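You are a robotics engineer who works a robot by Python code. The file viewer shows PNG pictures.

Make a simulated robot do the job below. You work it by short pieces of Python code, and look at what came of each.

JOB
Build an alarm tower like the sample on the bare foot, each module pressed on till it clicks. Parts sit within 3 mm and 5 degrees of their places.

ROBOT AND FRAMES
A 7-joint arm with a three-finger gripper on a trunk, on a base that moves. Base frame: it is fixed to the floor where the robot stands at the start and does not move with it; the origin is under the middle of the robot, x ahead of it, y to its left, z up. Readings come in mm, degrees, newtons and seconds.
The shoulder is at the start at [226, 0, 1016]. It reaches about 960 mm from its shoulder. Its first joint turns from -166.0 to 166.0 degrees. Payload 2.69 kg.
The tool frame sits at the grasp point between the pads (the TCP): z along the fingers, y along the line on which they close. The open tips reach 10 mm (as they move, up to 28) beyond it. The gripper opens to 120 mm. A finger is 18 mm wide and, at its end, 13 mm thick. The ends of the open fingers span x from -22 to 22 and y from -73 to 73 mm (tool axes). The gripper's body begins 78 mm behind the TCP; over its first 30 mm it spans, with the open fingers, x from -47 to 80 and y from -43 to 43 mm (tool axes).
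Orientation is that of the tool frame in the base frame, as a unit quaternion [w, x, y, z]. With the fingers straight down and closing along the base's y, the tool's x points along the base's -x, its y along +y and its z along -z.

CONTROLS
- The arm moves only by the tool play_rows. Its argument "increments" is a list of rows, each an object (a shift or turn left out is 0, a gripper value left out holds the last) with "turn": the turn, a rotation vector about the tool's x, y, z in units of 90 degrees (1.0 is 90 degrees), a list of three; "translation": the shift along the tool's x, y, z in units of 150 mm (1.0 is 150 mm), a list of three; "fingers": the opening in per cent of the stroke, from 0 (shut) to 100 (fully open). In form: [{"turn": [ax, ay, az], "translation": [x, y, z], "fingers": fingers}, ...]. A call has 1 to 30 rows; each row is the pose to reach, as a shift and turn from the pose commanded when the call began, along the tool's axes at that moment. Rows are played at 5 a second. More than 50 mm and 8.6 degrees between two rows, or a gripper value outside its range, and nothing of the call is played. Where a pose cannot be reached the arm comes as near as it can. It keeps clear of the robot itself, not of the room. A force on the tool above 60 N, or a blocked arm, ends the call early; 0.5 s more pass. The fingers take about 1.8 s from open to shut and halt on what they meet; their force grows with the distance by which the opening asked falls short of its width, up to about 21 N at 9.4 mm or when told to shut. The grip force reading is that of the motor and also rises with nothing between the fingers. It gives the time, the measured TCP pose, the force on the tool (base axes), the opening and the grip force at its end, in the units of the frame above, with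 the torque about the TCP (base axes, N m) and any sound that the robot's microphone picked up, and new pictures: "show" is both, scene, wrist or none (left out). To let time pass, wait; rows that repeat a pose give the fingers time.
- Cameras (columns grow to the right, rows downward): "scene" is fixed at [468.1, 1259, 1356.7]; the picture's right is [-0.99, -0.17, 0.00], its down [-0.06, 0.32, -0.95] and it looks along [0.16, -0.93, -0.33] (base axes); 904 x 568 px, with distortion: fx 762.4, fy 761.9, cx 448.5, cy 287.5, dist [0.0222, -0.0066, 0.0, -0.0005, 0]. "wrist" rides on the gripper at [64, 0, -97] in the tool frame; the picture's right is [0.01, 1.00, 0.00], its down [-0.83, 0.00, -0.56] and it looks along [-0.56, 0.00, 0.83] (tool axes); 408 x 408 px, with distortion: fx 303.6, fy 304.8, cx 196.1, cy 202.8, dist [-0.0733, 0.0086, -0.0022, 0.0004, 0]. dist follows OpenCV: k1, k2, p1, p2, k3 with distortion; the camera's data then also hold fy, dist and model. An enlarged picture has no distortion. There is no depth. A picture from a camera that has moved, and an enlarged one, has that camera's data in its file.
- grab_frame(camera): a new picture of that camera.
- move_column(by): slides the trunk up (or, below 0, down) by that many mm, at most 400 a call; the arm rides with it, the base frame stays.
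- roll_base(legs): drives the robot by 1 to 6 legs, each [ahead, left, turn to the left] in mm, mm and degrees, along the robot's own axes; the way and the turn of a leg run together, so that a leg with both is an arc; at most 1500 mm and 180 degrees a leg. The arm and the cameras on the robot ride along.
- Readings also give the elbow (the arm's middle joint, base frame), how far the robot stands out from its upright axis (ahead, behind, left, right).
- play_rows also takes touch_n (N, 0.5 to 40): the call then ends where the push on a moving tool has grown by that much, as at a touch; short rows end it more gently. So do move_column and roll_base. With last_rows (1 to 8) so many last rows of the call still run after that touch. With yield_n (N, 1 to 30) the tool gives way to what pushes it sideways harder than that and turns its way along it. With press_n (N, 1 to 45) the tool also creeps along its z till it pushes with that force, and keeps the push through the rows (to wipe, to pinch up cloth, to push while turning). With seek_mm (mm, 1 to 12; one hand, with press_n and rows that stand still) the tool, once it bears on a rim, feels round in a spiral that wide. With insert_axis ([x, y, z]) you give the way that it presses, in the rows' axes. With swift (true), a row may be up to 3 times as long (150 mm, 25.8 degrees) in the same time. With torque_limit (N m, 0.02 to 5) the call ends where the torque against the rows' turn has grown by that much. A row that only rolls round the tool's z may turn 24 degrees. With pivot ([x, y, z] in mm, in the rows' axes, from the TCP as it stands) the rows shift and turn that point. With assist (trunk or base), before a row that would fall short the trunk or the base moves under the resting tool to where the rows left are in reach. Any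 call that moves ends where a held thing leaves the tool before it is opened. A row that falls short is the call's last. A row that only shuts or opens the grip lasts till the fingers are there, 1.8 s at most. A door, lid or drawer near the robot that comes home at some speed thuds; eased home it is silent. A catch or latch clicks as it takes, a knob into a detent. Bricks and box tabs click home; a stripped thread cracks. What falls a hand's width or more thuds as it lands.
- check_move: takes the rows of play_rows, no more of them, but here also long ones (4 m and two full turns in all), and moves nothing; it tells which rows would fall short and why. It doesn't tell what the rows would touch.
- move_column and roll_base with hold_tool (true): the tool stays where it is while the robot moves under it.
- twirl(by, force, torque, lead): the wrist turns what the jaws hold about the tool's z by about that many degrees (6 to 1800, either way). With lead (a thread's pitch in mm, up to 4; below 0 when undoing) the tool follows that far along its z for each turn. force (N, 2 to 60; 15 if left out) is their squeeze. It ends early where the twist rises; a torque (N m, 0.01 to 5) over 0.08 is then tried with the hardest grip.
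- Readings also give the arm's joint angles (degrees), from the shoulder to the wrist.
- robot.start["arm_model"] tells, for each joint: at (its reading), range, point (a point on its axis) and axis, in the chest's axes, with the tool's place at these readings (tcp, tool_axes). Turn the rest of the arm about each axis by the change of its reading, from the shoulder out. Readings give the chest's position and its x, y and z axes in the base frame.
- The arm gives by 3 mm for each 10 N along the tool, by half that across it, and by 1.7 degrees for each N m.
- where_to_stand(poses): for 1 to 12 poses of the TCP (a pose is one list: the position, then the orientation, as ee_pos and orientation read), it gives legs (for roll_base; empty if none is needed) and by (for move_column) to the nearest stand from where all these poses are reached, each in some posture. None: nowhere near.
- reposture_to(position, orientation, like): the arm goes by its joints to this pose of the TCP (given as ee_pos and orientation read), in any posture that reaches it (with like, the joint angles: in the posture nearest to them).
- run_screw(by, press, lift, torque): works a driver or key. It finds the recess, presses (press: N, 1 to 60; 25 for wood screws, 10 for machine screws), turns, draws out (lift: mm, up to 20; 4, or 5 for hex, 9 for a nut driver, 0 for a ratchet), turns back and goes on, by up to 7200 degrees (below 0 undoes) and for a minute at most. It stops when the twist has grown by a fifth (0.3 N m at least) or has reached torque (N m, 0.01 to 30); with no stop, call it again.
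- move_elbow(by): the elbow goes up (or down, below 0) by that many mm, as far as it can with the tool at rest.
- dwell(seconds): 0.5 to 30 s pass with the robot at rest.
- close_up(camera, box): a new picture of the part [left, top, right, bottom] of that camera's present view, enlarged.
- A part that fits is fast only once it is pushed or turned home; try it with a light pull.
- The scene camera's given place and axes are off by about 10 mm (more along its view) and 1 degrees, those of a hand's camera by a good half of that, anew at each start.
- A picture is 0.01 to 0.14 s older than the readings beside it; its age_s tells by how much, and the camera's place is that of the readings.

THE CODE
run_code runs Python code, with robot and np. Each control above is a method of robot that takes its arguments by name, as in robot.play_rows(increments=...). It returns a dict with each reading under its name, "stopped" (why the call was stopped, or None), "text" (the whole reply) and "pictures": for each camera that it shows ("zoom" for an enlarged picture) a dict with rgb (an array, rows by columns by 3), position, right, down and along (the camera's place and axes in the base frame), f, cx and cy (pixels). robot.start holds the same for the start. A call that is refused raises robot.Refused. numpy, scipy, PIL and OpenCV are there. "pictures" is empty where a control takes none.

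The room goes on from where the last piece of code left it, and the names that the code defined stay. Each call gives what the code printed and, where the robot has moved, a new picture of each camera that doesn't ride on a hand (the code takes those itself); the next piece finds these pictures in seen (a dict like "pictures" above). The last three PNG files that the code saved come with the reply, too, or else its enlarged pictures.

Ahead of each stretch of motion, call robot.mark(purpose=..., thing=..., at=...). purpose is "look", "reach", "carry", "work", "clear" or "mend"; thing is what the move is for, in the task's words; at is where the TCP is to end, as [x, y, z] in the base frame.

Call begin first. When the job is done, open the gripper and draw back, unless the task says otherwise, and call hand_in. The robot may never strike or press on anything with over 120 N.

Request:
begin()

```text
The code runs in /workdir/runs/start0.
t: 0.0
ee_pos: [440.8, 373.7, 1089.9]
orientation: [0.001, -0.001, 1.0, -0.001]
ft_force: [0.5, 0.9, 0.0]
ft_torque: [-0.04, 0.01, 0.01]
opening: 119.8
grasp_force: 0.1
joint angles: [-113.0, 110.5, 59.8, 96.9, -116.5, -115.1, 4.5]
elbow: [123.8, 315.0, 1159.3]
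trunk travel left (down, up): [-593.0, 21.0]
robot x, y, heading: [-2.2, -1.8, -0.1]
stands out: [487.0, 306.0, 455.0, 306.0]
chest position: [125.7, 1.0, 1016.1]
chest axes: [[1.0, 0.0, 0.0], [0.0, 1.0, 0.0], [0.0, 0.0, 1.0]]
at 0 s; pictures: scene
```

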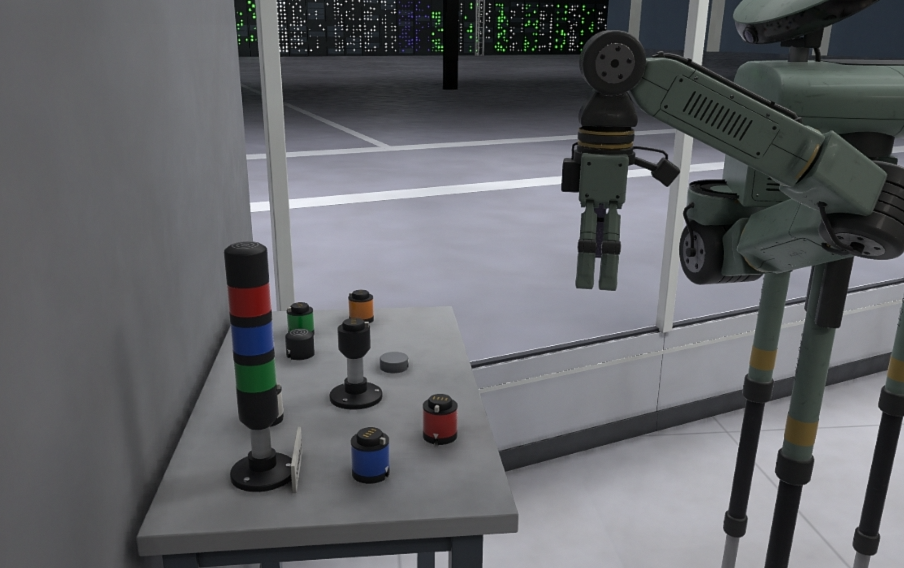

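```python
print(robot.start.keys())
for k,v in robot.start.items():
    if k not in('pictures',): print(k, v)
for k,v in robot.start['pictures'].items():
    print(k,{a:b for a,b in v.items() if a!='rgb'})
r=robot.close_up(camera='scene',box=[200,230,480,510])
print(r['text'])
print({a:(b if a!='rgb' else b.shape) for a,b in r['pictures']['zoom'].items()})
r2=robot.grab_frame(camera='wrist')
from PIL import Image
Image.fromarray(r['pictures']['zoom']['rgb']).save('z0.png')
Image.fromarray(r2['pictures']['wrist']['rgb']).save('w0.png')
print({a:(b if a!='rgb' else b.shape) for a,b in r2['pictures']['wrist'].items()})
```

```text
dict_keys(['stopped', 'text', 't', 'ee_pos', 'orientation', 'ft_force', 'ft_torque', 'opening', 'grasp_force', 'joint angles', 'elbow', 'trunk travel left (down, up)', 'robot x, y, heading', 'stands out', 'chest position', 'chest axes', 'pictures', 'arm_model'])
stopped None
text t: 0.0
ee_pos: [440.8, 373.7, 1089.9]
orientation: [0.001, -0.001, 1.0, -0.001]
ft_force: [0.5, 0.9, 0.0]
ft_torque: [-0.04, 0.01, 0.01]
opening: 119.8
grasp_force: 0.1
joint angles: [-113.0, 110.5, 59.8, 96.9, -116.5, -115.1, 4.5]
elbow: [123.8, 315.0, 1159.3]
trunk travel left (down, up): [-593.0, 21.0]
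robot x, y, heading: [-2.2, -1.8, -0.1]
stands out: [487.0, 306.0, 455.0, 306.0]
chest position: [125.7, 1.0, 1016.1]
chest axes: [[1.0, 0.0, 0.0], [0.0, 1.0, 0.0], [0.0, 0.0, 1.0]]
t 0.0
ee_pos [440.8, 373.7, 1089.9]
orientation [0.001, -0.001, 1.0, -0.001]
ft_force [0.5, 0.9, 0.0]
ft_torque [-0.04, 0.01, 0.01]
opening 119.8
grasp_force 0.1
joint angles [-113.0, 110.5, 59.8, 96.9, -116.5, -115.1, 4.5]
elbow [123.8, 315.0, 1159.3]
trunk travel left (down, up) [-593.0, 21.0]
robot x, y, heading [-2.2, -1.8, -0.1]
stands out [487.0, 306.0, 455.0, 306.0]
chest position [125.7, 1.0, 1016.1]
chest axes [[1.0, 0.0, 0.0], [0.0, 1.0, 0.0], [0.0, 0.0, 1.0]]
arm_model {'at': [-113.03, 110.52, 59.85, 96.88, -116.52, -115.09, 4.51], 'range': [[-164.0, 164.0], [-66.0, 124.0], [-147.0, 147.0], [2.0, 147.0], [-164.0, 164.0], [-115.0, 115.0], [-172.0, 172.0]], 'point': [[100.0, 0.0, 100.0], [100.0, 0.0, 0.0], [60.4, 93.1, 37.9], [-1.4, 316.5, 142.8], [93.4, 355.7, 206.1], [314.3, 373.2, 310.1], [314.3, 373.3, 240.1]], 'axis': [[0.0, 0.0, -1.0], [0.9203, 0.3912, 0.0], [-0.3664, 0.8619, 0.3506], [0.3437, 0.4755, -0.8098], [0.9023, 0.0717, 0.4251], [0.0794, -0.9968, -0.0003], [0.001, 0.0004, -1.0]], 'slides': [False, False, False, False, False, False, False], 'tcp': [314.5, 373.3, 74.7], 'tool_axes': [[-1.0, -0.0007, -0.001], [-0.0007, 1.0, 0.0004], [0.001, 0.0004, -1.0]]}
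scene {'position': array([ 468.1, 1259. , 1356.7]), 'right': array([-0.9856, -0.1692,  0.    ]), 'down': array([-0.0553,  0.3219, -0.9451]), 'along': array([ 0.1599, -0.9315, -0.3266]), 'f': 762.4, 'cx': 448.5, 'cy': 287.5, 'fy': 761.9, 'dist': array([ 0.0222, -0.0066,  0.    , -0.0005,  0.    ]), 'model': 'radial', 'age_s': 0.044}
wrist {'position': array([ 376.1,  372.5, 1186.8]), 'right': array([-7.3e-03,  1.0e+00, -3.0e-04]), 'down': array([0.8303, 0.0062, 0.5573]), 'along': array([ 0.5573,  0.0038, -0.8304]), 'f': 303.6, 'cx': 196.1, 'cy': 202.8, 'fy': 304.8, 'dist': array([-0.0733,  0.0086, -0.0022,  0.0004,  0.    ]), 'model': 'radial', 'age_s': 0.035}
2.04 times; it has an f, cx and cy of its own
{'position': array([ 468.1, 1259. , 1356.7]), 'right': array([-0.9856, -0.1692,  0.    ]), 'down': array([-0.0553,  0.3219, -0.9451]), 'along': array([ 0.1599, -0.9315, -0.3266]), 'f': 1554.6, 'cx': 672.4, 'cy': 117.2, 'age_s': 0.044, 'rgb': (571, 904, 3)}
{'position': array([ 376.1,  372.5, 1186.8]), 'right': array([-7.3e-03,  1.0e+00, -3.0e-04]), 'down': array([0.8303, 0.0062, 0.5573]), 'along': array([ 0.5573,  0.0038, -0.8304]), 'f': 303.6, 'cx': 196.1, 'cy': 202.8, 'fy': 304.8, 'dist': array([-0.0733,  0.0086, -0.0022,  0.0004,  0.    ]), 'model': 'radial', 'age_s': 0.035, 'rgb': (408, 408, 3)}
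at 0 s; pictures: z0.png, w0.png
```

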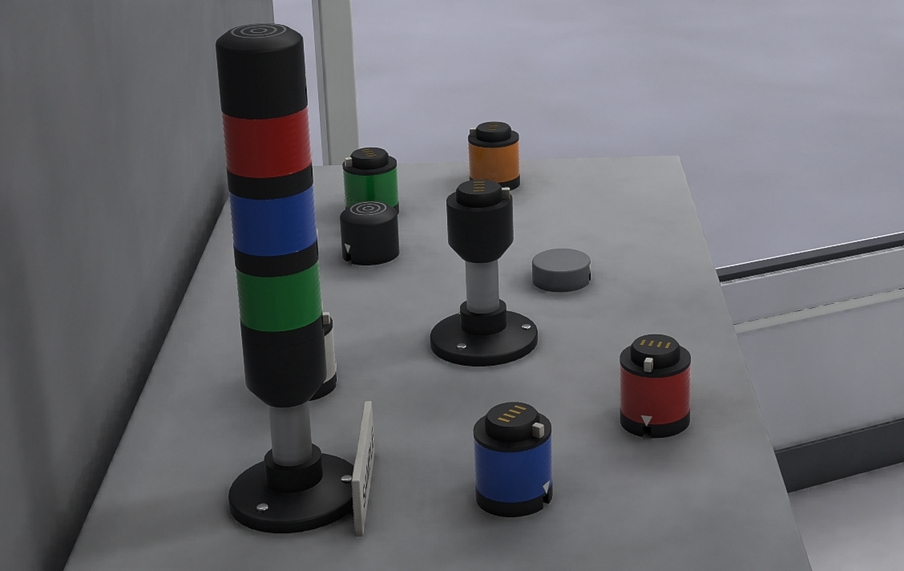

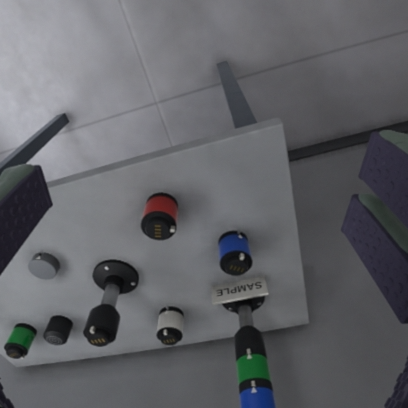

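```python
def zoom(cam,box,name=None):
    r=robot.close_up(camera=cam,box=box)
    p=r['pictures']['zoom']
    if name: Image.fromarray(p['rgb']).save(name)
    return p
Z={}
Z['foot']=zoom('scene',[295,310,445,410],'a.png')
Z['green']=zoom('scene',[250,285,390,375],'b.png')
Z['br']=zoom('scene',[330,390,480,490],'c.png')
for k,p in Z.items(): print(k,p['f'],p['cx'],p['cy'],p['rgb'].shape)
```

```text
foot 4348.8 899.0 -128.2 (571, 904, 3)
green 4830.3 1264.7 15.8 (571, 904, 3)
br 4355.9 699.9 -585.5 (571, 904, 3)
at 0 s; pictures: a.png, b.png, c.png
```

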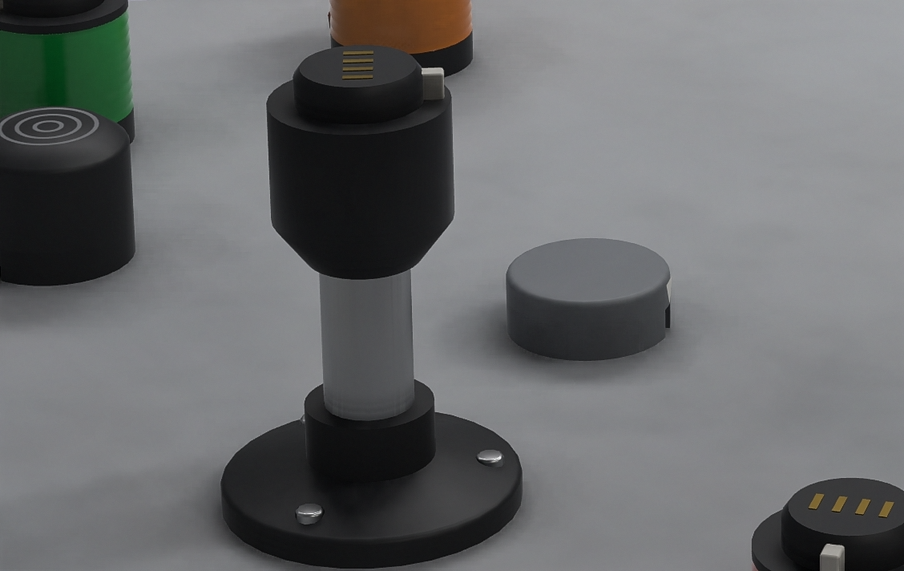

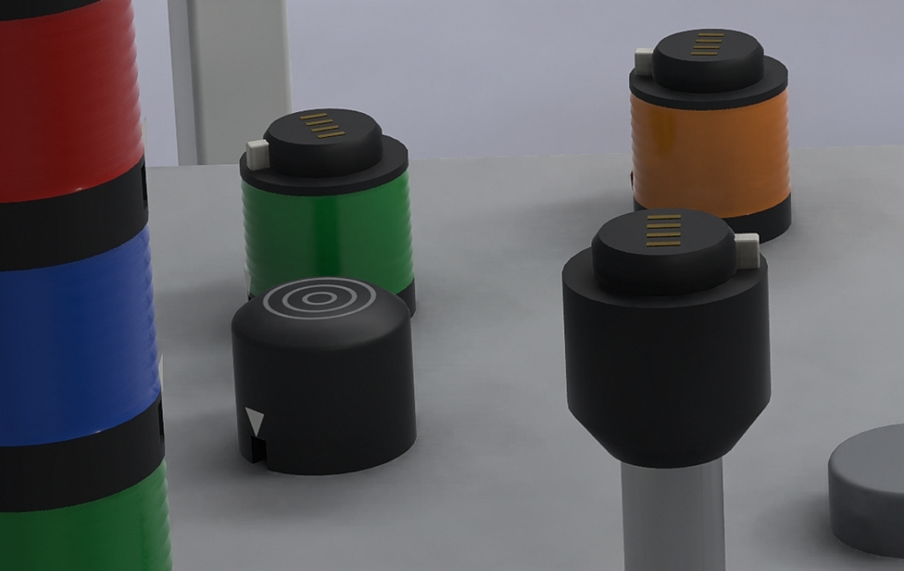

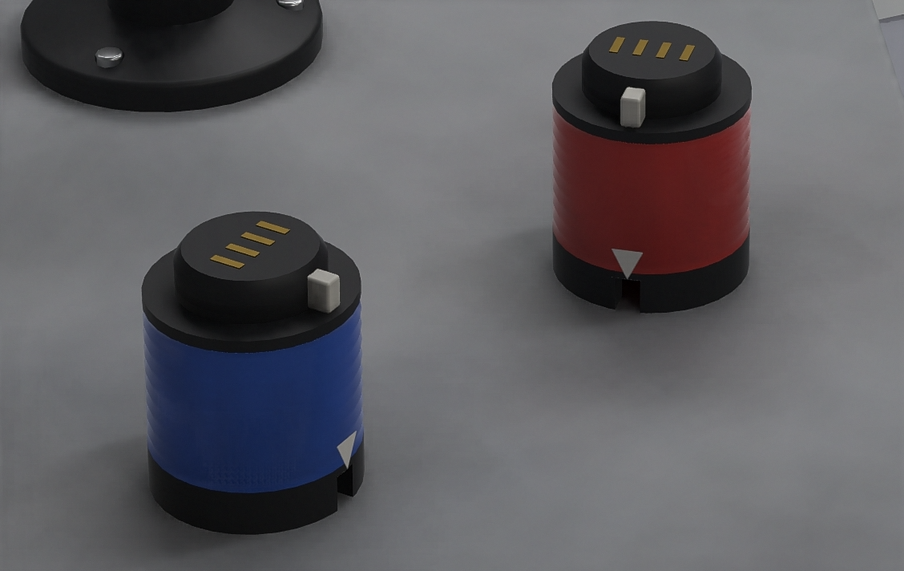

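```python
Z['w1']=zoom('wrist',[0,240,150,390],'a.png')
Z['w2']=zoom('wrist',[130,180,280,330],'b.png')
Z['sample']=zoom('scene',[150,235,370,495],'c.png')
for k,p in Z.items(): print(k,p['f'],p['cx'],p['cy'],p['rgb'].shape)
```

```text
foot 4348.8 899.0 -128.2 (571, 904, 3)
green 4830.3 1264.7 15.8 (571, 904, 3)
br 4355.9 699.9 -585.5 (571, 904, 3)
w1 759.4 523.5 -92.3 (408, 408, 3)
w2 809.9 179.5 61.6 (408, 408, 3)
sample 1675.0 864.6 115.3 (571, 904, 3)
at 0 s; pictures: a.png, b.png, c.png
```

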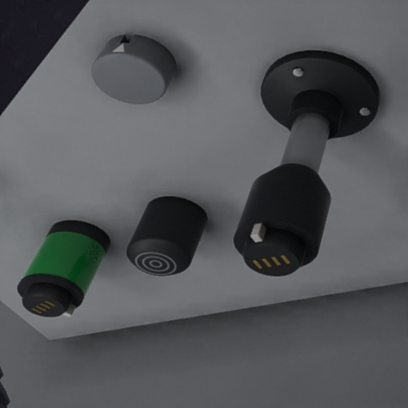

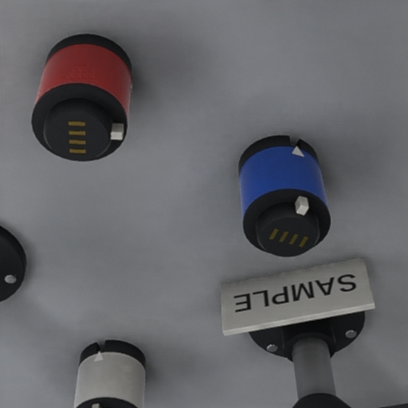

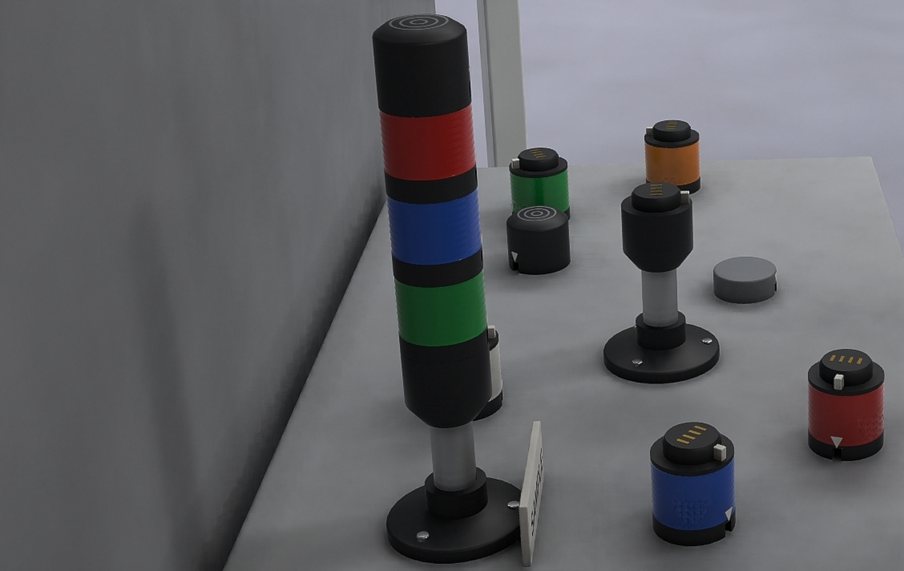

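```python
import cv2, pickle
from scipy.spatial.transform import Rotation as Rot
from scipy.optimize import least_squares
np.set_printoptions(precision=2,suppress=True,linewidth=150)
def ray(p,u,v):
    d=p['right']*(u-p['cx'])/p['f']+p['down']*(v-p['cy'])/p.get('fy',p['f'])+p['along']
    return np.array(p['position']),d/np.linalg.norm(d)
def tri(*rs):
    A=np.zeros((3,3));b=np.zeros(3)
    for o,d in rs:
        M=np.eye(3)-np.outer(d,d);A+=M;b+=M@o
    x=np.linalg.solve(A,b)
    return x,[np.linalg.norm(np.cross(x-o,d)) for o,d in rs]
print('foot top',tri(ray(Z['foot'],358,65),ray(Z['w1'],271,262)))
print('green top',tri(ray(Z['green'],322,125),ray(Z['w1'],42,307)))
print('buzz top',tri(ray(Z['green'],320,298),ray(Z['w1'],156,264)))
print('cap top',tri(ray(Z['foot'],588,270),ray(Z['w1'],129,78)))
print('red top',tri(ray(Z['br'],652,49),ray(Z['w2'],77,137)))
print('blue top',tri(ray(Z['br'],250,244),ray(Z['w2'],289,238)))
print('screw',tri(ray(Z['foot'],489,456),ray(Z['w1'],298,72)))
print('screw',tri(ray(Z['foot'],309,513),ray(Z['w1'],365,112)))
Z['wfoot']=zoom('wrist',[66,290,134,358],'a.png')
Z['wgreen']=zoom('wrist',[2,300,76,374],'b.png')
Z['wred']=zoom('wrist',[126,183,194,251],'c.png')
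Z['wblue']=zoom('wrist',[200,220,268,288])
Z['wbase']=zoom('wrist',[80,245,148,313])
```

```text
foot top (array([790.33, 230.12, 935.28]), [np.float64(1.8403444838918066), np.float64(1.8403444838917866)])
green top (array([962.96,   3.98, 868.77]), [np.float64(2.100552575825197), np.float64(2.100552575825573)])
buzz top (array([931.64,  93.55, 852.44]), [np.float64(1.6710182532796107), np.float64(1.6710182532794309)])
cap top (array([760.  , 108.12, 823.24]), [np.float64(0.9394251289802584), np.float64(0.939425128980336)])
red top (array([640.58, 321.63, 863.42]), [np.float64(0.3826590299309307), np.float64(0.382659029930992)])
blue top (array([709.99, 435.76, 866.89]), [np.float64(0.9255419725462223), np.float64(0.9255419725461519)])
screw (array([760.41, 220.76, 817.21]), [np.float64(0.409889195228074), np.float64(0.4098891952279057)])
screw (array([798.77, 262.71, 818.21]), [np.float64(0.7113302033529604), np.float64(0.7113302033530342)])
at 0 s; pictures: a.png, b.png, c.png
```

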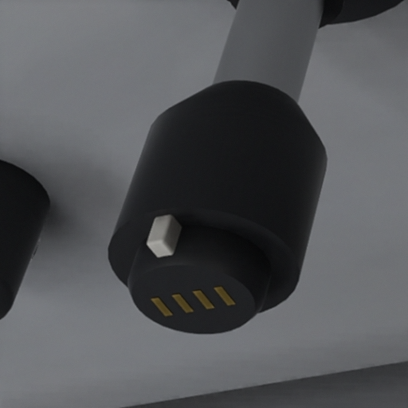

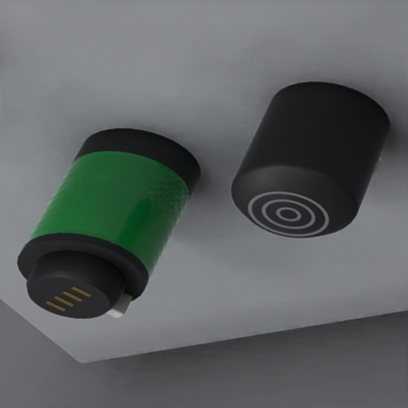

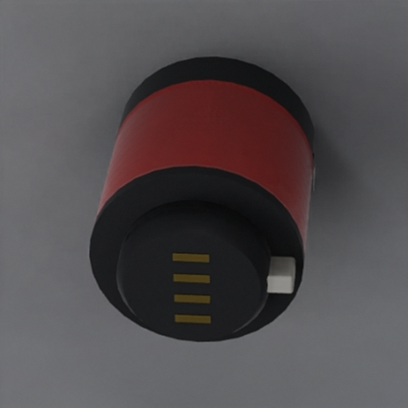

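```python
S0=robot.start['pictures']['scene']; W0=robot.start['pictures']['wrist']
def rayd(p,u,v):
    if 'dist' in p:
        K=np.array([[p['f'],0,p['cx']],[0,p['fy'],p['cy']],[0,0,1]])
        x,y=cv2.undistortPoints(np.array([[[u,v]]],float),K,np.array(p['dist']))[0,0]
        d=p['right']*x+p['down']*y+p['along']
        return np.array(p['position']),d/np.linalg.norm(d)
    return ray(p,u,v)
def onz(r,z):
    o,d=r; return o+d*(z-o[2])/d[2]
for uv in [(138,538),(517,514),(452,306),(232,312)]:
    print('scene corner',uv,onz(rayd(S0,*uv),808))
for uv in [(283,122),(309,323),(16,367)]:
    print('wrist corner',uv,onz(rayd(W0,*uv),808))
print('sample base',onz(rayd(S0,262,470),816))
print('orange',onz(ray(Z['green'],708,44),867))
o,d=ray(Z['sample'],419,22)
for z in (1090,1100,1110,1120): print(onz((o,d),z))
print('white',onz(rayd(W0,169,337),867))
# keys
print('foot key',tri(ray(Z['foot'],433,71),ray(Z['wfoot'],160,246)))
print('green key',tri(ray(Z['green'],258,144),ray(Z['wgreen'],114,312)))
print('red key',tri(ray(Z['br'],633,93),ray(Z['wred'],280,284)))
print('blue key',tri(ray(Z['br'],324,275),ray(Z['w2'],302,210)))
Z['hand']=zoom('scene',[520,110,700,300],'a.png')
Z['under']=zoom('scene',[100,400,560,568],'b.png')
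Image.fromarray(Z['wblue']['rgb']).save('c.png')
```

```text
scene corner (138, 538) [934.97 604.7  808.  ]
scene corner (517, 514) [517.88 489.59 808.  ]
scene corner (452, 306) [ 709.89 -192.16  808.  ]
scene corner (232, 312) [1140.5   -83.39  808.  ]
wrist corner (283, 122) [504.96 485.09 808.  ]
wrist corner (309, 323) [933.44 614.7  808.  ]
wrist corner (16, 367) [1140.17  -83.97  808.  ]
sample base [847.   462.84 816.  ]
orange [870.88 -82.95 867.  ]
[ 882.02  378.54 1090.  ]
[ 866.5   411.55 1100.  ]
[ 850.98  444.56 1110.  ]
[ 835.46  477.58 1120.  ]
white [888.59 326.05 867.  ]
foot key (array([771.49, 224.34, 932.21]), [np.float64(1.4745077452791833), np.float64(1.4745077452792898)])
green key (array([977.77,  16.74, 866.39]), [np.float64(1.8562420112938525), np.float64(1.85624201129386)])
red key (array([641.32, 341.8 , 861.66]), [np.float64(0.6794010380574418), np.float64(0.6794010380575172)])
blue key (array([691.5 , 441.63, 864.12]), [np.float64(1.1537222363948367), np.float64(1.1537222363949675)])
at 0 s; pictures: a.png, b.png, c.png
```

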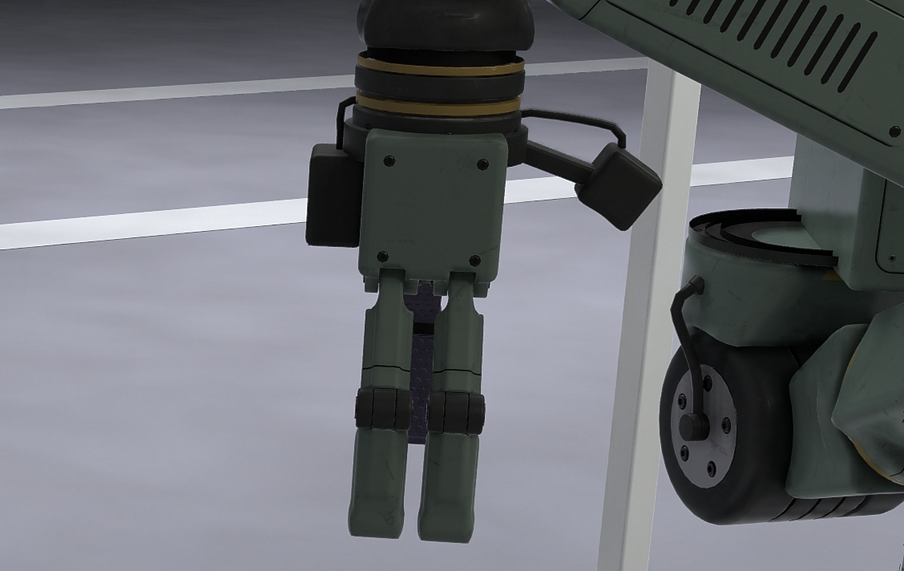

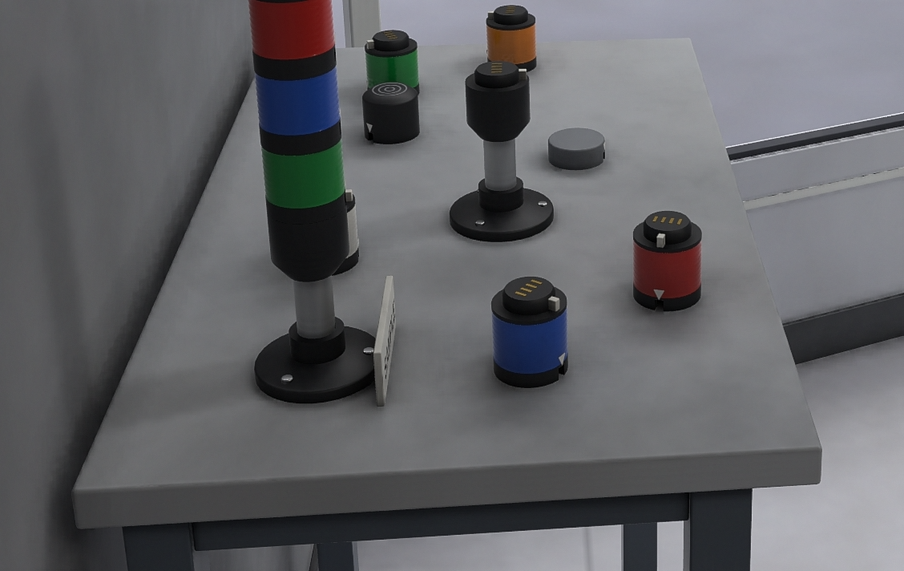

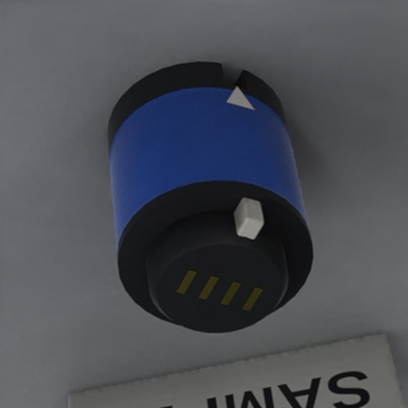

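```python
def Rdown(psi):
    c,s=np.cos(np.radians(psi)),np.sin(np.radians(psi))
    return np.array([[c,s,0],[s,-c,0],[0,0,-1.]])
def q_of(R):
    x,y,z,w=Rot.from_matrix(R).as_quat(); return [float(w),float(x),float(y),float(z)]
def R_of(q): return Rot.from_quat([q[1],q[2],q[3],q[0]]).as_matrix()
poses=[[963,4,840]+q_of(Rdown(41)),[963,4,1000]+q_of(Rdown(41)),[790,230,955]+q_of(Rdown(197)),[790,230,1180]+q_of(Rdown(197)),
[710,436,840]+q_of(Rdown(162)),[640,322,840]+q_of(Rdown(88)),[932,94,835]+q_of(Rdown(60)),[920,100,1130]+q_of(Rdown(100))]
r=robot.where_to_stand(poses=poses); print(r['text'])
AM=robot.start['arm_model']
def fk(q,chest=np.zeros(3),Rc=np.eye(3)):
    T=np.eye(4); pts=[]
    for i in range(7):
        p=np.array(AM['point'][i]);a=np.array(AM['axis'][i]);a=a/np.linalg.norm(a)
        pts.append((T@np.r_[p,1])[:3])
        R=Rot.from_rotvec(a*np.radians(q[i]-AM['at'][i])).as_matrix()
        Ti=np.eye(4);Ti[:3,:3]=R;Ti[:3,3]=p-R@p
        T=T@Ti
    tcp=(T@np.r_[AM['tcp'],1])[:3]; Rt=T[:3,:3]@np.array(AM['tool_axes']).T
    return chest+Rc@tcp,Rc@Rt,[chest+Rc@p for p in pts]
lo=np.array(AM['range'])[:,0];hi=np.array(AM['range'])[:,1]
def ik(p,R,q0,chest,Rc=np.eye(3)):
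    def f(q):
        t,Rt,_=fk(q,chest,Rc)
        return np.r_[t-p,300*Rot.from_matrix(Rt@R.T).as_rotvec(),0.02*(q-q0)]
    s=least_squares(f,np.clip(q0,lo+.1,hi-.1),bounds=(lo,hi))
    return s.x,np.linalg.norm(s.fun[:6])
for dx,dy in [(100,0),(140,0),(130,40)]:
    ch=np.array([125.7+dx,1+dy,1016.1]); q=np.array(AM['at'])
    print(dx,dy)
    for P in poses:
        q,e=ik(np.array(P[:3]),R_of(P[3:]),q,ch)
        print(P[:3],q.round(0),round(e,1),fk(q,ch)[2][3].round(0))
```

```text
legs: [[375.0, 0.0, 0.0]]
by: 0.0
100 0
[963, 4, 840] [-34.  93.  86.  67. -91. -95. 106.] 0.0 [ 644.  171. 1040.]
[963, 4, 1000] [ -28.  106.   80.   54.  -97. -108.  111.] 0.0 [ 645.  134. 1122.]
[790, 230, 955] [ -76.  124.   96.   93. -124.  -83.  -30.] 0.0 [ 433.  284. 1214.]
[790, 230, 1180] [ -68.  124.   72.   66. -117. -115.  -28.] 15.1 [ 467.  259. 1226.]
[710, 436, 840] [-91.  97.  89.  84. -97. -91.  25.] 0.0 [ 357.  358. 1062.]
[640, 322, 840] [-103.   95.   84.  114.  -97.  -93.   81.] 0.0 [ 281.  358. 1050.]
[932, 94, 835] [-46.  95.  88.  74. -94. -93.  91.] 0.0 [ 600.  235. 1047.]
[920, 100, 1130] [ -34.  121.   85.   43. -109. -115.   66.] 0.0 [ 600.  145. 1203.]
140 0
[963, 4, 840] [-40.  93.  85.  79. -92. -96. 100.] 0.0 [ 664.  204. 1039.]
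[963, 4, 1000] [ -36.  106.   77.   68. -100. -108.  103.] 0.0 [ 665.  174. 1120.]
[790, 230, 955] [ -83.  124.   91.  101. -123.  -83.  -32.] 0.0 [ 435.  294. 1217.]
[790, 230, 1180] [ -75.  124.   68.   75. -121. -115.  -30.] 12.6 [ 470.  274. 1228.]
[710, 436, 840] [-97.  97.  88.  90. -97. -92.  25.] 0.0 [ 357.  360. 1060.]
[640, 322, 840] [-109.   94.   83.  119.  -97.  -94.   82.] 0.0 [ 281.  351. 1045.]
[932, 94, 835] [-52.  95.  87.  86. -94. -93.  86.] 0.0 [ 613.  263. 1046.]
[920, 100, 1130] [ -44.  120.   77.   59. -111. -115.   58.] 0.0 [ 611.  192. 1202.]
130 40
[963, 4, 840] [-34.  93.  85.  76. -92. -96.  97.] 0.0 [ 672.  215. 1040.]
[963, 4, 1000] [ -30.  106.   78.   64.  -99. -108.  102.] 0.0 [ 671.  184. 1121.]
[790, 230, 955] [ -80.  124.   90.  103. -123.  -83.  -38.] 0.0 [ 443.  329. 1217.]
[790, 230, 1180] [ -72.  124.   67.   76. -121. -115.  -36.] 12.1 [ 477.  307. 1229.]
[710, 436, 840] [-96.  97.  87.  96. -97. -92.  18.] 0.0 [ 350.  400. 1060.]
[640, 322, 840] [-106.   93.   82.  123.  -97.  -94.   75.] 0.0 [ 287.  395. 1043.]
[932, 94, 835] [-48.  94.  87.  84. -94. -94.  83.] 0.0 [ 624.  282. 1045.]
[920, 100, 1130] [ -39.  120.   78.   57. -111. -115.   54.] 0.0 [ 616.  209. 1202.]
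at 0 s; pictures: scene
```

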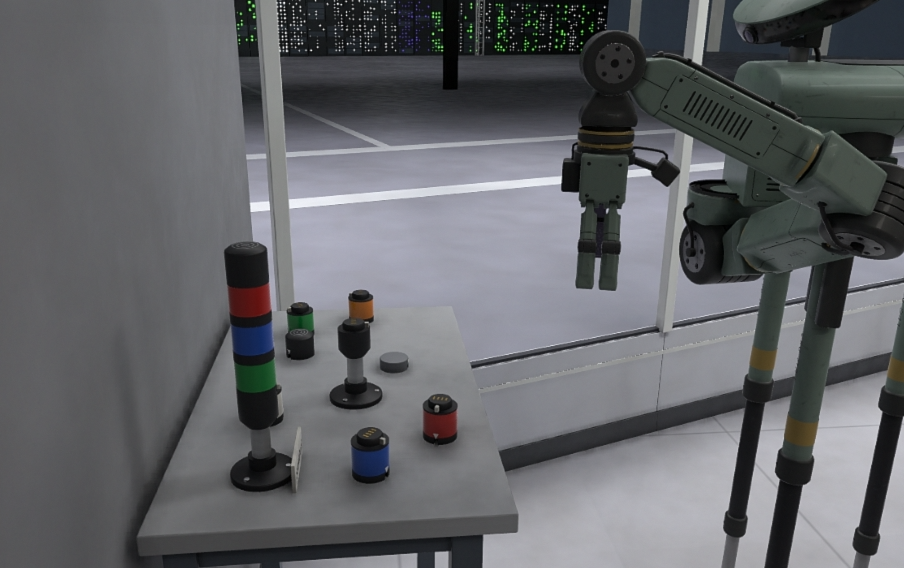

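```python
poses=[[963,4,840]+q_of(Rdown(41)),[963,4,950]+q_of(Rdown(41)),[790,230,955]+q_of(Rdown(197)),[790,230,1130]+q_of(Rdown(197)),
[710,436,840]+q_of(Rdown(162)),[640,322,840]+q_of(Rdown(88)),[932,94,835]+q_of(Rdown(60)),[890,120,1120]+q_of(Rdown(130))]
r=robot.where_to_stand(poses=poses); print(r['text'])
for P in poses: print(P[:3],robot.where_to_stand(poses=[P])['text'].replace('\n',' '))
for dx,dy in [(140,0),(180,0)]:
    ch=np.array([125.7+dx,1+dy,1016.1]); q=np.array(AM['at'])
    print(dx,dy)
    for P in poses:
        q,e=ik(np.array(P[:3]),R_of(P[3:]),q,ch)
        print(P[:3],q.round(0),round(e,1),fk(q,ch)[2][3].round(0))
```

```text
legs: [[225.0, 0.0, 0.0]]
by: 0.0
[963, 4, 840] legs: [[225.0, 0.0, 0.0]] by: 0.0
[963, 4, 950] legs: [[225.0, 0.0, 0.0]] by: 0.0
[790, 230, 955] legs: [[75.0, 0.0, 0.0]] by: 0.0
[790, 230, 1130] legs: [[150.0, 75.0, 0.0]] by: 0.0
[710, 436, 840] legs: [[75.0, 75.0, 0.0]] by: 0.0
[640, 322, 840] legs: [] by: 0.0
[932, 94, 835] legs: [[150.0, 0.0, 0.0]] by: 0.0
[890, 120, 1120] legs: [[225.0, 0.0, 0.0]] by: 0.0
140 0
[963, 4, 840] [-40.  93.  85.  79. -92. -96. 100.] 0.0 [ 664.  204. 1039.]
[963, 4, 950] [ -38.  102.   79.   73.  -98. -104.  102.] 0.0 [ 665.  188. 1095.]
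[790, 230, 955] [ -83.  124.   91.  101. -123.  -83.  -32.] 0.0 [ 435.  294. 1217.]
[790, 230, 1130] [ -78.  124.   73.   80. -123. -110.  -31.] 0.0 [ 460.  280. 1226.]
[710, 436, 840] [ -97.  100.   91.   90. -100.  -89.   25.] 0.0 [ 357.  358. 1076.]
[640, 322, 840] [-109.   97.   85.  119.  -98.  -91.   82.] 0.0 [ 280.  349. 1061.]
[932, 94, 835] [-52.  96.  89.  86. -96. -92.  87.] 0.0 [ 612.  263. 1055.]
[890, 120, 1120] [ -54.  123.   80.   68. -119. -109.   27.] 0.0 [ 570.  220. 1219.]
180 0
[963, 4, 840] [-45.  93.  84.  90. -93. -96.  94.] 0.0 [ 684.  231. 1037.]
[963, 4, 950] [ -43.  101.   77.   84. -100. -104.   96.] 0.0 [ 685.  217. 1093.]
[790, 230, 955] [ -91.  124.   87.  108. -123.  -82.  -33.] 0.0 [ 436.  299. 1219.]
[790, 230, 1130] [ -86.  124.   68.   88. -125. -109.  -32.] 0.0 [ 460.  289. 1228.]
[710, 436, 840] [-103.   99.   90.   96.  -99.  -89.   25.] 0.0 [ 358.  355. 1074.]
[640, 322, 840] [-116.   96.   83.  124.  -98.  -92.   84.] 0.0 [ 279.  337. 1057.]
[932, 94, 835] [-58.  96.  88.  95. -96. -92.  82.] 0.0 [ 626.  285. 1056.]
[890, 120, 1120] [ -61.  124.   76.   78. -122. -108.   24.] 0.0 [ 576.  243. 1225.]
at 0 s; pictures: scene
```

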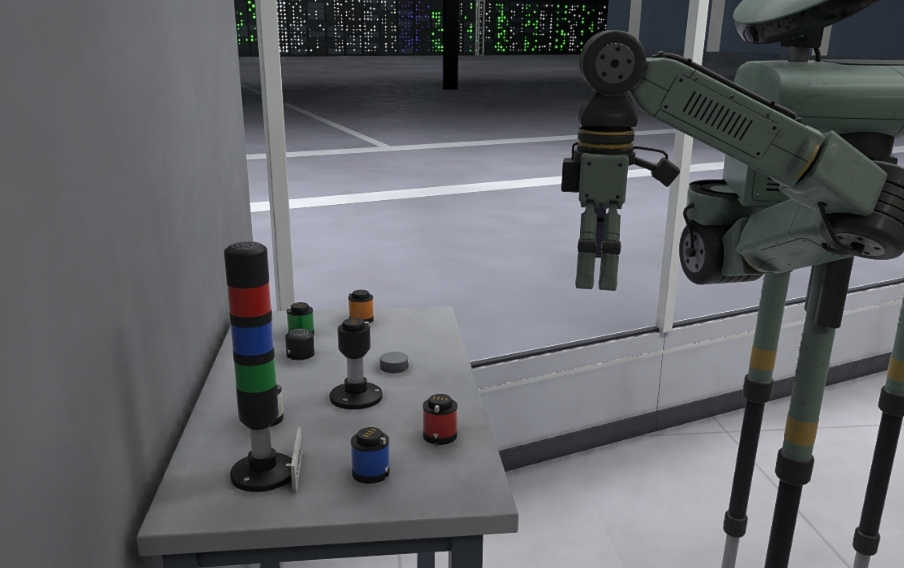

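```python
robot.mark(purpose='reach',thing='green module',at=[641,374,1090])
r=robot.roll_base(legs=[[200,0,0]])
print(r['text'])
last=r
g=robot.grab_frame(camera='wrist'); W1=g['pictures']['wrist']; print(g.keys())
print({a:b for a,b in W1.items() if a!='rgb'})
Image.fromarray(W1['rgb']).resize((816,816),Image.LANCZOS).save('a.png')
```

```text
t: 1.9
ee_pos: [639.7, 373.2, 1090.2]
orientation: [0.0, -0.002, 1.0, -0.001]
ft_force: [-0.7, 1.4, -0.6]
ft_torque: [0.01, 0.0, 0.0]
opening: 119.8
grasp_force: 0.0
joint angles: [-113.0, 110.5, 59.8, 96.9, -116.5, -115.1, 4.5]
elbow: [322.0, 317.7, 1158.4]
trunk travel left (down, up): [-593.0, 21.0]
robot x, y, heading: [197.8, 2.4, 0.1]
stands out: [488.0, 306.0, 455.0, 306.0]
chest position: [327.3, 0.8, 1015.6]
chest axes: [[1.0, 0.001, -0.0005], [-0.001, 1.0, 0.0], [0.0005, 0.0, 1.0]]
dict_keys(['stopped', 'text', 'taken', 'pictures'])
{'position': array([ 577.7,  374.1, 1188.3]), 'right': array([-0.01,  1.  ,  0.  ]), 'down': array([0.83, 0.  , 0.56]), 'along': array([ 0.56,  0.  , -0.83]), 'f': 303.6, 'cx': 196.1, 'cy': 202.8, 'fy': 304.8, 'dist': array([-0.07,  0.01, -0.  ,  0.  ,  0.  ]), 'model': 'radial', 'age_s': 0.016}
at 2 s; pictures: scene, a.png
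```

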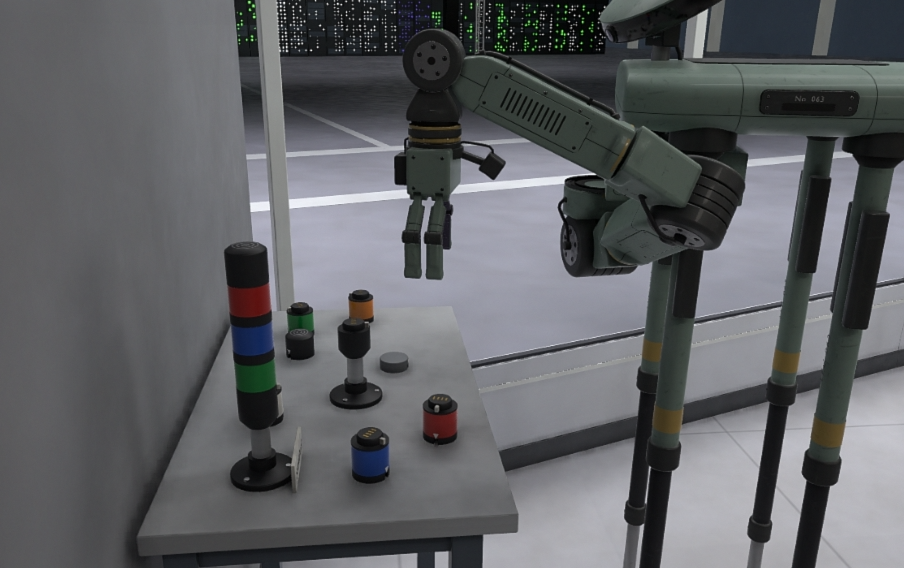

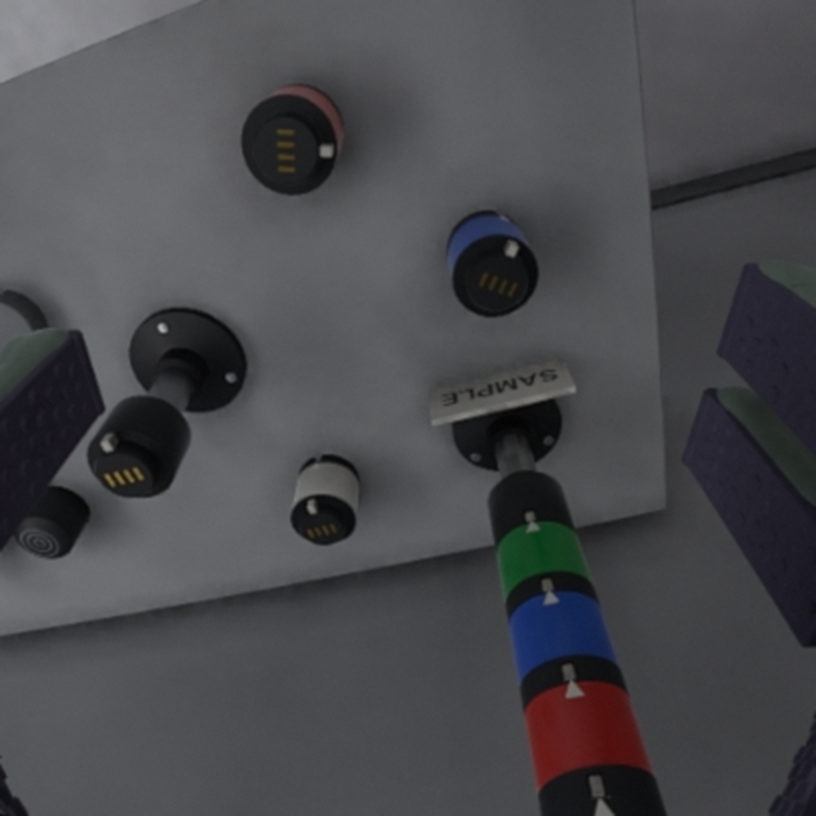

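```python
def zc(cam,u,v,h=34,name=None):
    W,H=(408,408) if cam=='wrist' else (904,568)
    hx=h if cam=='wrist' else h*904/571
    u=min(max(u,hx),W-hx);v=min(max(v,h),H-h)
    return zoom(cam,[int(round(u-hx)),int(round(v-h)),int(round(u+hx)),int(round(v+h))],name)
def sheet(ps,name,scale=1,cols=3,gam=1.0):
    ims=[p['rgb'] if isinstance(p,dict) else p for p in ps]
    h=max(i.shape[0] for i in ims);w=max(i.shape[1] for i in ims)
    cols=min(cols,len(ims));rows=(len(ims)+cols-1)//cols
    out=np.zeros((rows*h,cols*w,3),np.uint8)
    for k,i in enumerate(ims): out[(k//cols)*h:(k//cols)*h+i.shape[0],(k%cols)*w:(k%cols)*w+i.shape[1]]=i
    out=(255*(out/255.)**gam).astype(np.uint8)
    im=Image.fromarray(out)
    if scale!=1: im=im.resize((int(im.width*scale),int(im.height*scale)),Image.LANCZOS)
    im.save(name)
Z['1foot']=zc('wrist',68,224);Z['1red']=zc('wrist',146,70);Z['1blue']=zc('wrist',246,132);Z['1base']=zc('wrist',94,180);Z['1buzz']=zc('wrist',34,262);Z['1white']=zc('wrist',162,250)
sheet([Z[k] for k in ['1foot','1red','1blue','1base','1buzz','1white']],'a.png',gam=0.7)
Z['1s']=zc('wrist',285,335,70);Z['1s2']=zc('wrist',290,365,42)
sheet([Z['1s'],Z['1s2']],'b.png',1.5,gam=0.7)
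Z['1hand']=zc('scene',435,210,80,'c.png')
Z['sfoot']=zc('scene',354,340,47);Z['sgreen']=zc('scene',300,330,47);Z['sred']=zc('scene',440,418,47);Z['sblue']=zc('scene',370,455,47)
```

```text
at 2 s; pictures: a.png, b.png, c.png
```

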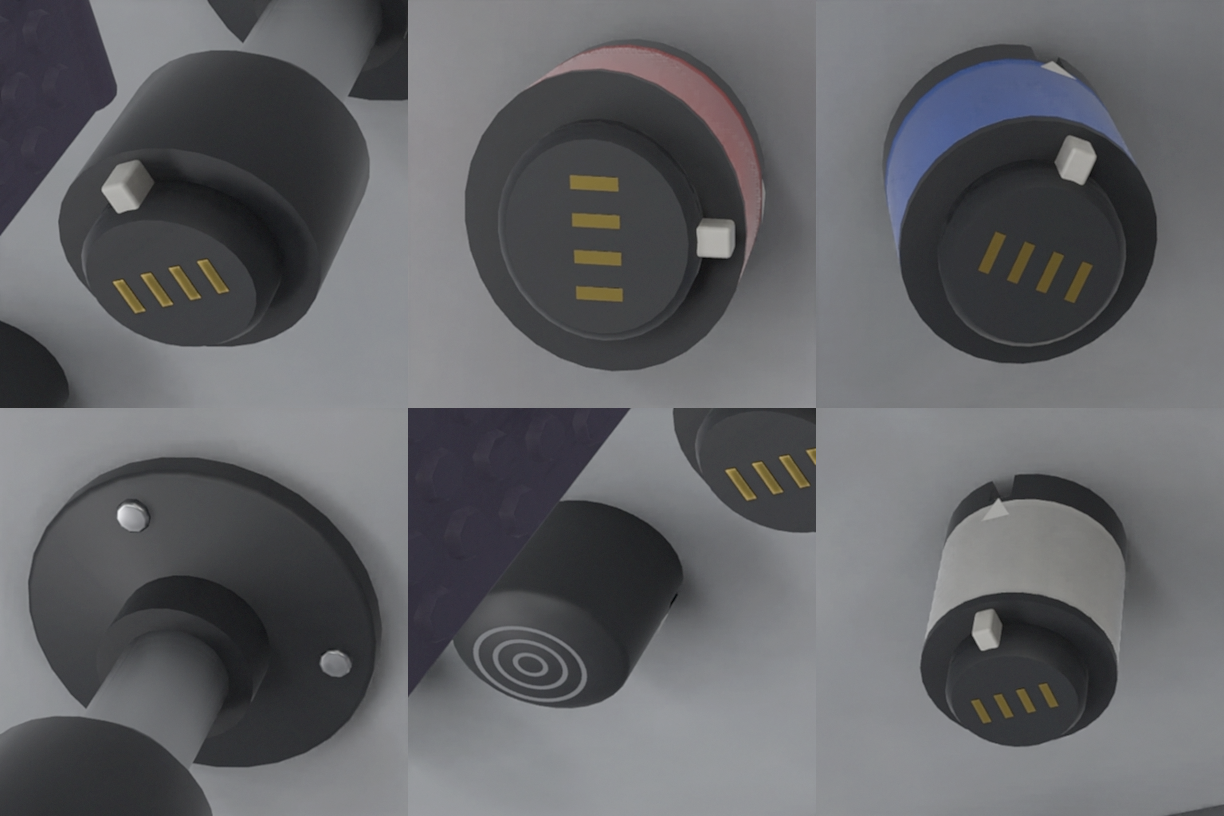

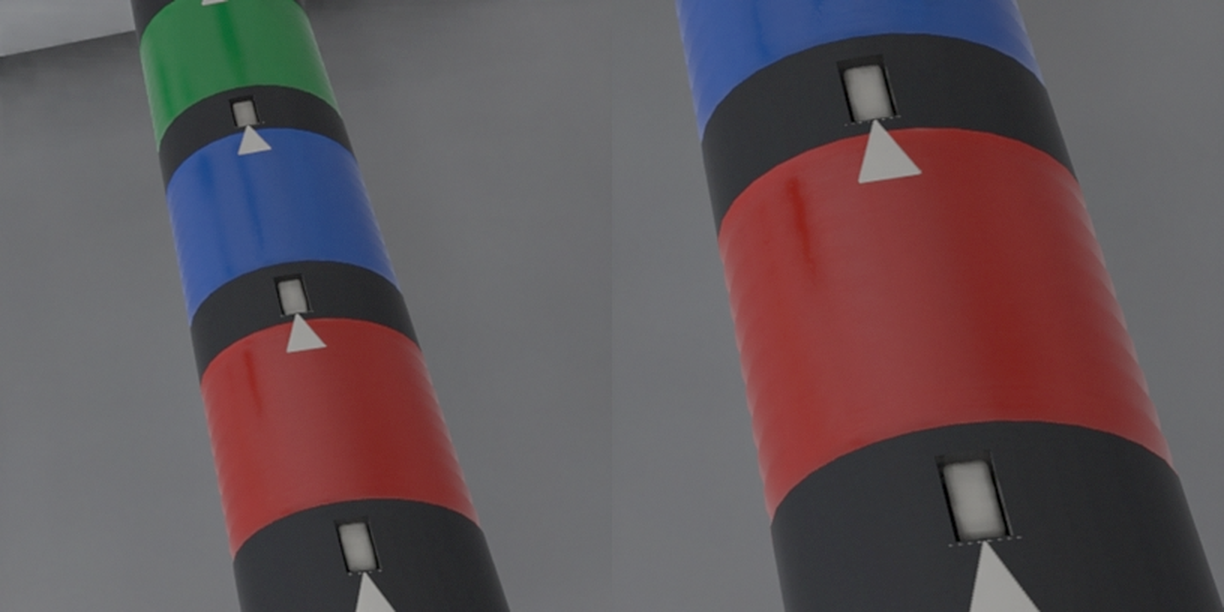

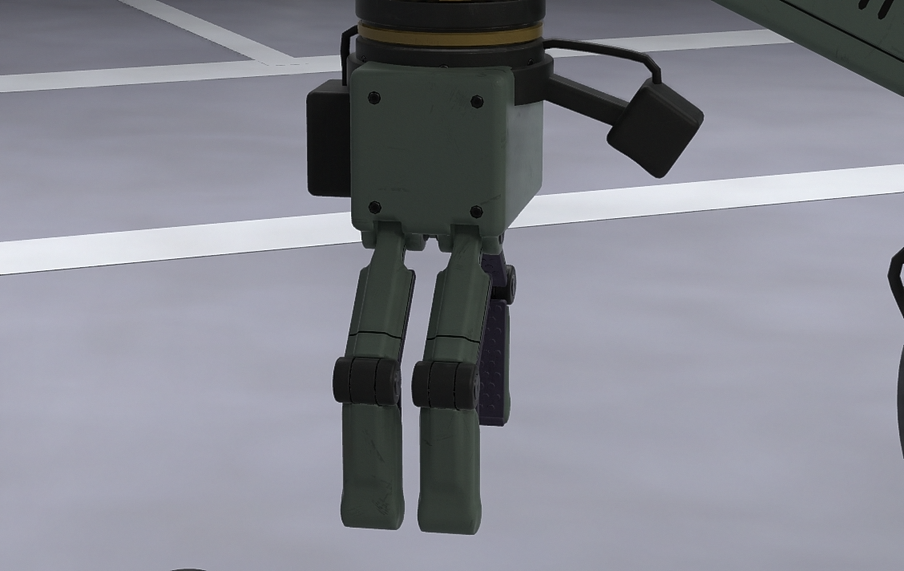

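```python
from scipy import ndimage as ndi
def camR(p):
    M=np.array([p['right'],p['down'],p['along']]).T
    U,_,Vt=np.linalg.svd(M); return U@Vt
def proj0(p,X,pos=None,R=None):
    if pos is None: pos=np.array(p['position']);R=camR(p)
    c=(np.atleast_2d(X)-pos)@R
    return np.c_[p['f']*c[:,0]/c[:,2]+p['cx'],p.get('fy',p['f'])*c[:,1]/c[:,2]+p['cy']]
def strips(p,uv,rad):
    im=p['rgb'].astype(float)
    y=np.minimum(im[...,0],im[...,1]*1.25)-im[...,2]
    y=ndi.gaussian_filter(y,0.6)
    vv,uu=np.mgrid[:y.shape[0],:y.shape[1]]
    roi=(uu-uv[0])**2+(vv-uv[1])**2<rad**2
    bg=np.median(y[roi]); pk=np.percentile(y[roi],99)
    m=(y>(bg+pk)/2)&roi
    lab,n=ndi.label(m)
    ar=ndi.sum(m,lab,range(1,n+1)); idx=np.argsort(-ar)[:4]+1
    c=np.array([ndi.center_of_mass(m,lab,i)[::-1] for i in idx])
    return c,ar[idx-1]
OBJ={'foot':[790,230,935,197],'green':[963,4,867,41],'red':[640.6,321.6,865,88],'blue':[710,436,866,162],'white':[889,326,867,195],'orange':[871,-83,867,10]}
def strip_pts(o,sp=6.0):
    a=np.radians(o[3]); t=np.array([-np.sin(a),np.cos(a),0])
    return np.array(o[:3])+np.outer(np.array([-1.5,-.5,.5,1.5])*sp,t)
OBS=[]
def add_strips(view,p,name,uv=None,rad=None,pr=None):
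    if pr is None: pr=proj0(p,strip_pts(OBJ[name]))
    if uv is None: uv=pr.mean(0)
    if rad is None: rad=13*p['f']/((np.array(OBJ[name][:3])-p['position'])@p['along'])
    c,ar=strips(p,uv,rad)
    d=pr[-1]-pr[0]; o=np.argsort(c@d); c=c[o]
    print(view,name,c.round(1).tolist(),ar[o])
    OBS.append(dict(view=view,p=p,kind='strips',name=name,uv=c))
add_strips('S',Z['foot'],'foot',(358,65),22)
add_strips('S',Z['green'],'green',(322,125),30)
add_strips('S',Z['green'],'orange',(708,44),24)
add_strips('S',Z['br'],'red',(652,49))
add_strips('S',Z['br'],'blue',(250,244))
add_strips('W0',Z['wfoot'],'foot',(193,301))
add_strips('W0',Z['wgreen'],'green',(68,299))
add_strips('W0',Z['wred'],'red',(192,289))
add_strips('W0',Z['wblue'],'blue',(220,290))
add_strips('W1',Z['1foot'],'foot',(171,286))
add_strips('W1',Z['1red'],'red',(189,239))
add_strips('W1',Z['1blue'],'blue',(220,268))
add_strips('W1',Z['1white'],'white',(199,295))
```

```text
S foot [[356.7, 76.4], [356.5, 68.3], [356.7, 60.3], [357.2, 52.3]] [ 97.  98. 101. 101.]
S green [[312.7, 115.8], [318.4, 121.9], [324.5, 128.1], [330.3, 134.3]] [97. 93. 96. 95.]
S orange [[710.8, 34.4], [708.5, 40.5], [705.9, 46.5], [703.8, 53.0]] [95. 96. 95. 76.]
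S red [[616.7, 44.2], [639.9, 47.0], [663.3, 49.7], [686.7, 52.1]] [129. 130. 128. 129.]
S blue [[226.9, 261.1], [242.2, 249.6], [257.4, 238.2], [272.4, 226.9]] [188. 179. 178. 174.]
W0 foot [[224.1, 295.3], [203.0, 299.1], [182.2, 302.7], [161.2, 306.2]] [167. 173. 161. 164.]
W0 green [[55.1, 305.5], [63.6, 300.8], [72.0, 296.0], [80.8, 291.1]] [76. 77. 80. 81.]
W0 red [[192.2, 318.3], [191.8, 298.2], [191.1, 277.8], [190.4, 257.1]] [256. 266. 278. 288.]
W0 blue [[252.1, 298.1], [230.1, 292.7], [208.2, 286.9], [186.0, 281.3]] [198. 194. 202. 209.]
W1 foot [[212.2, 275.7], [184.0, 282.5], [156.2, 289.2], [128.3, 295.7]] [399. 405. 405. 404.]
W1 red [[190.9, 293.5], [189.0, 257.3], [187.5, 220.5], [185.4, 182.8]] [589. 608. 636. 658.]
W1 blue [[261.9, 281.7], [233.3, 272.0], [204.5, 262.1], [175.5, 252.2]] [455. 459. 459. 471.]
W1 white [[231.9, 286.8], [209.5, 292.2], [187.1, 297.4], [164.8, 302.8]] [213. 211. 208. 210.]
at 2 s; pictures: none, as the robot has not moved
```

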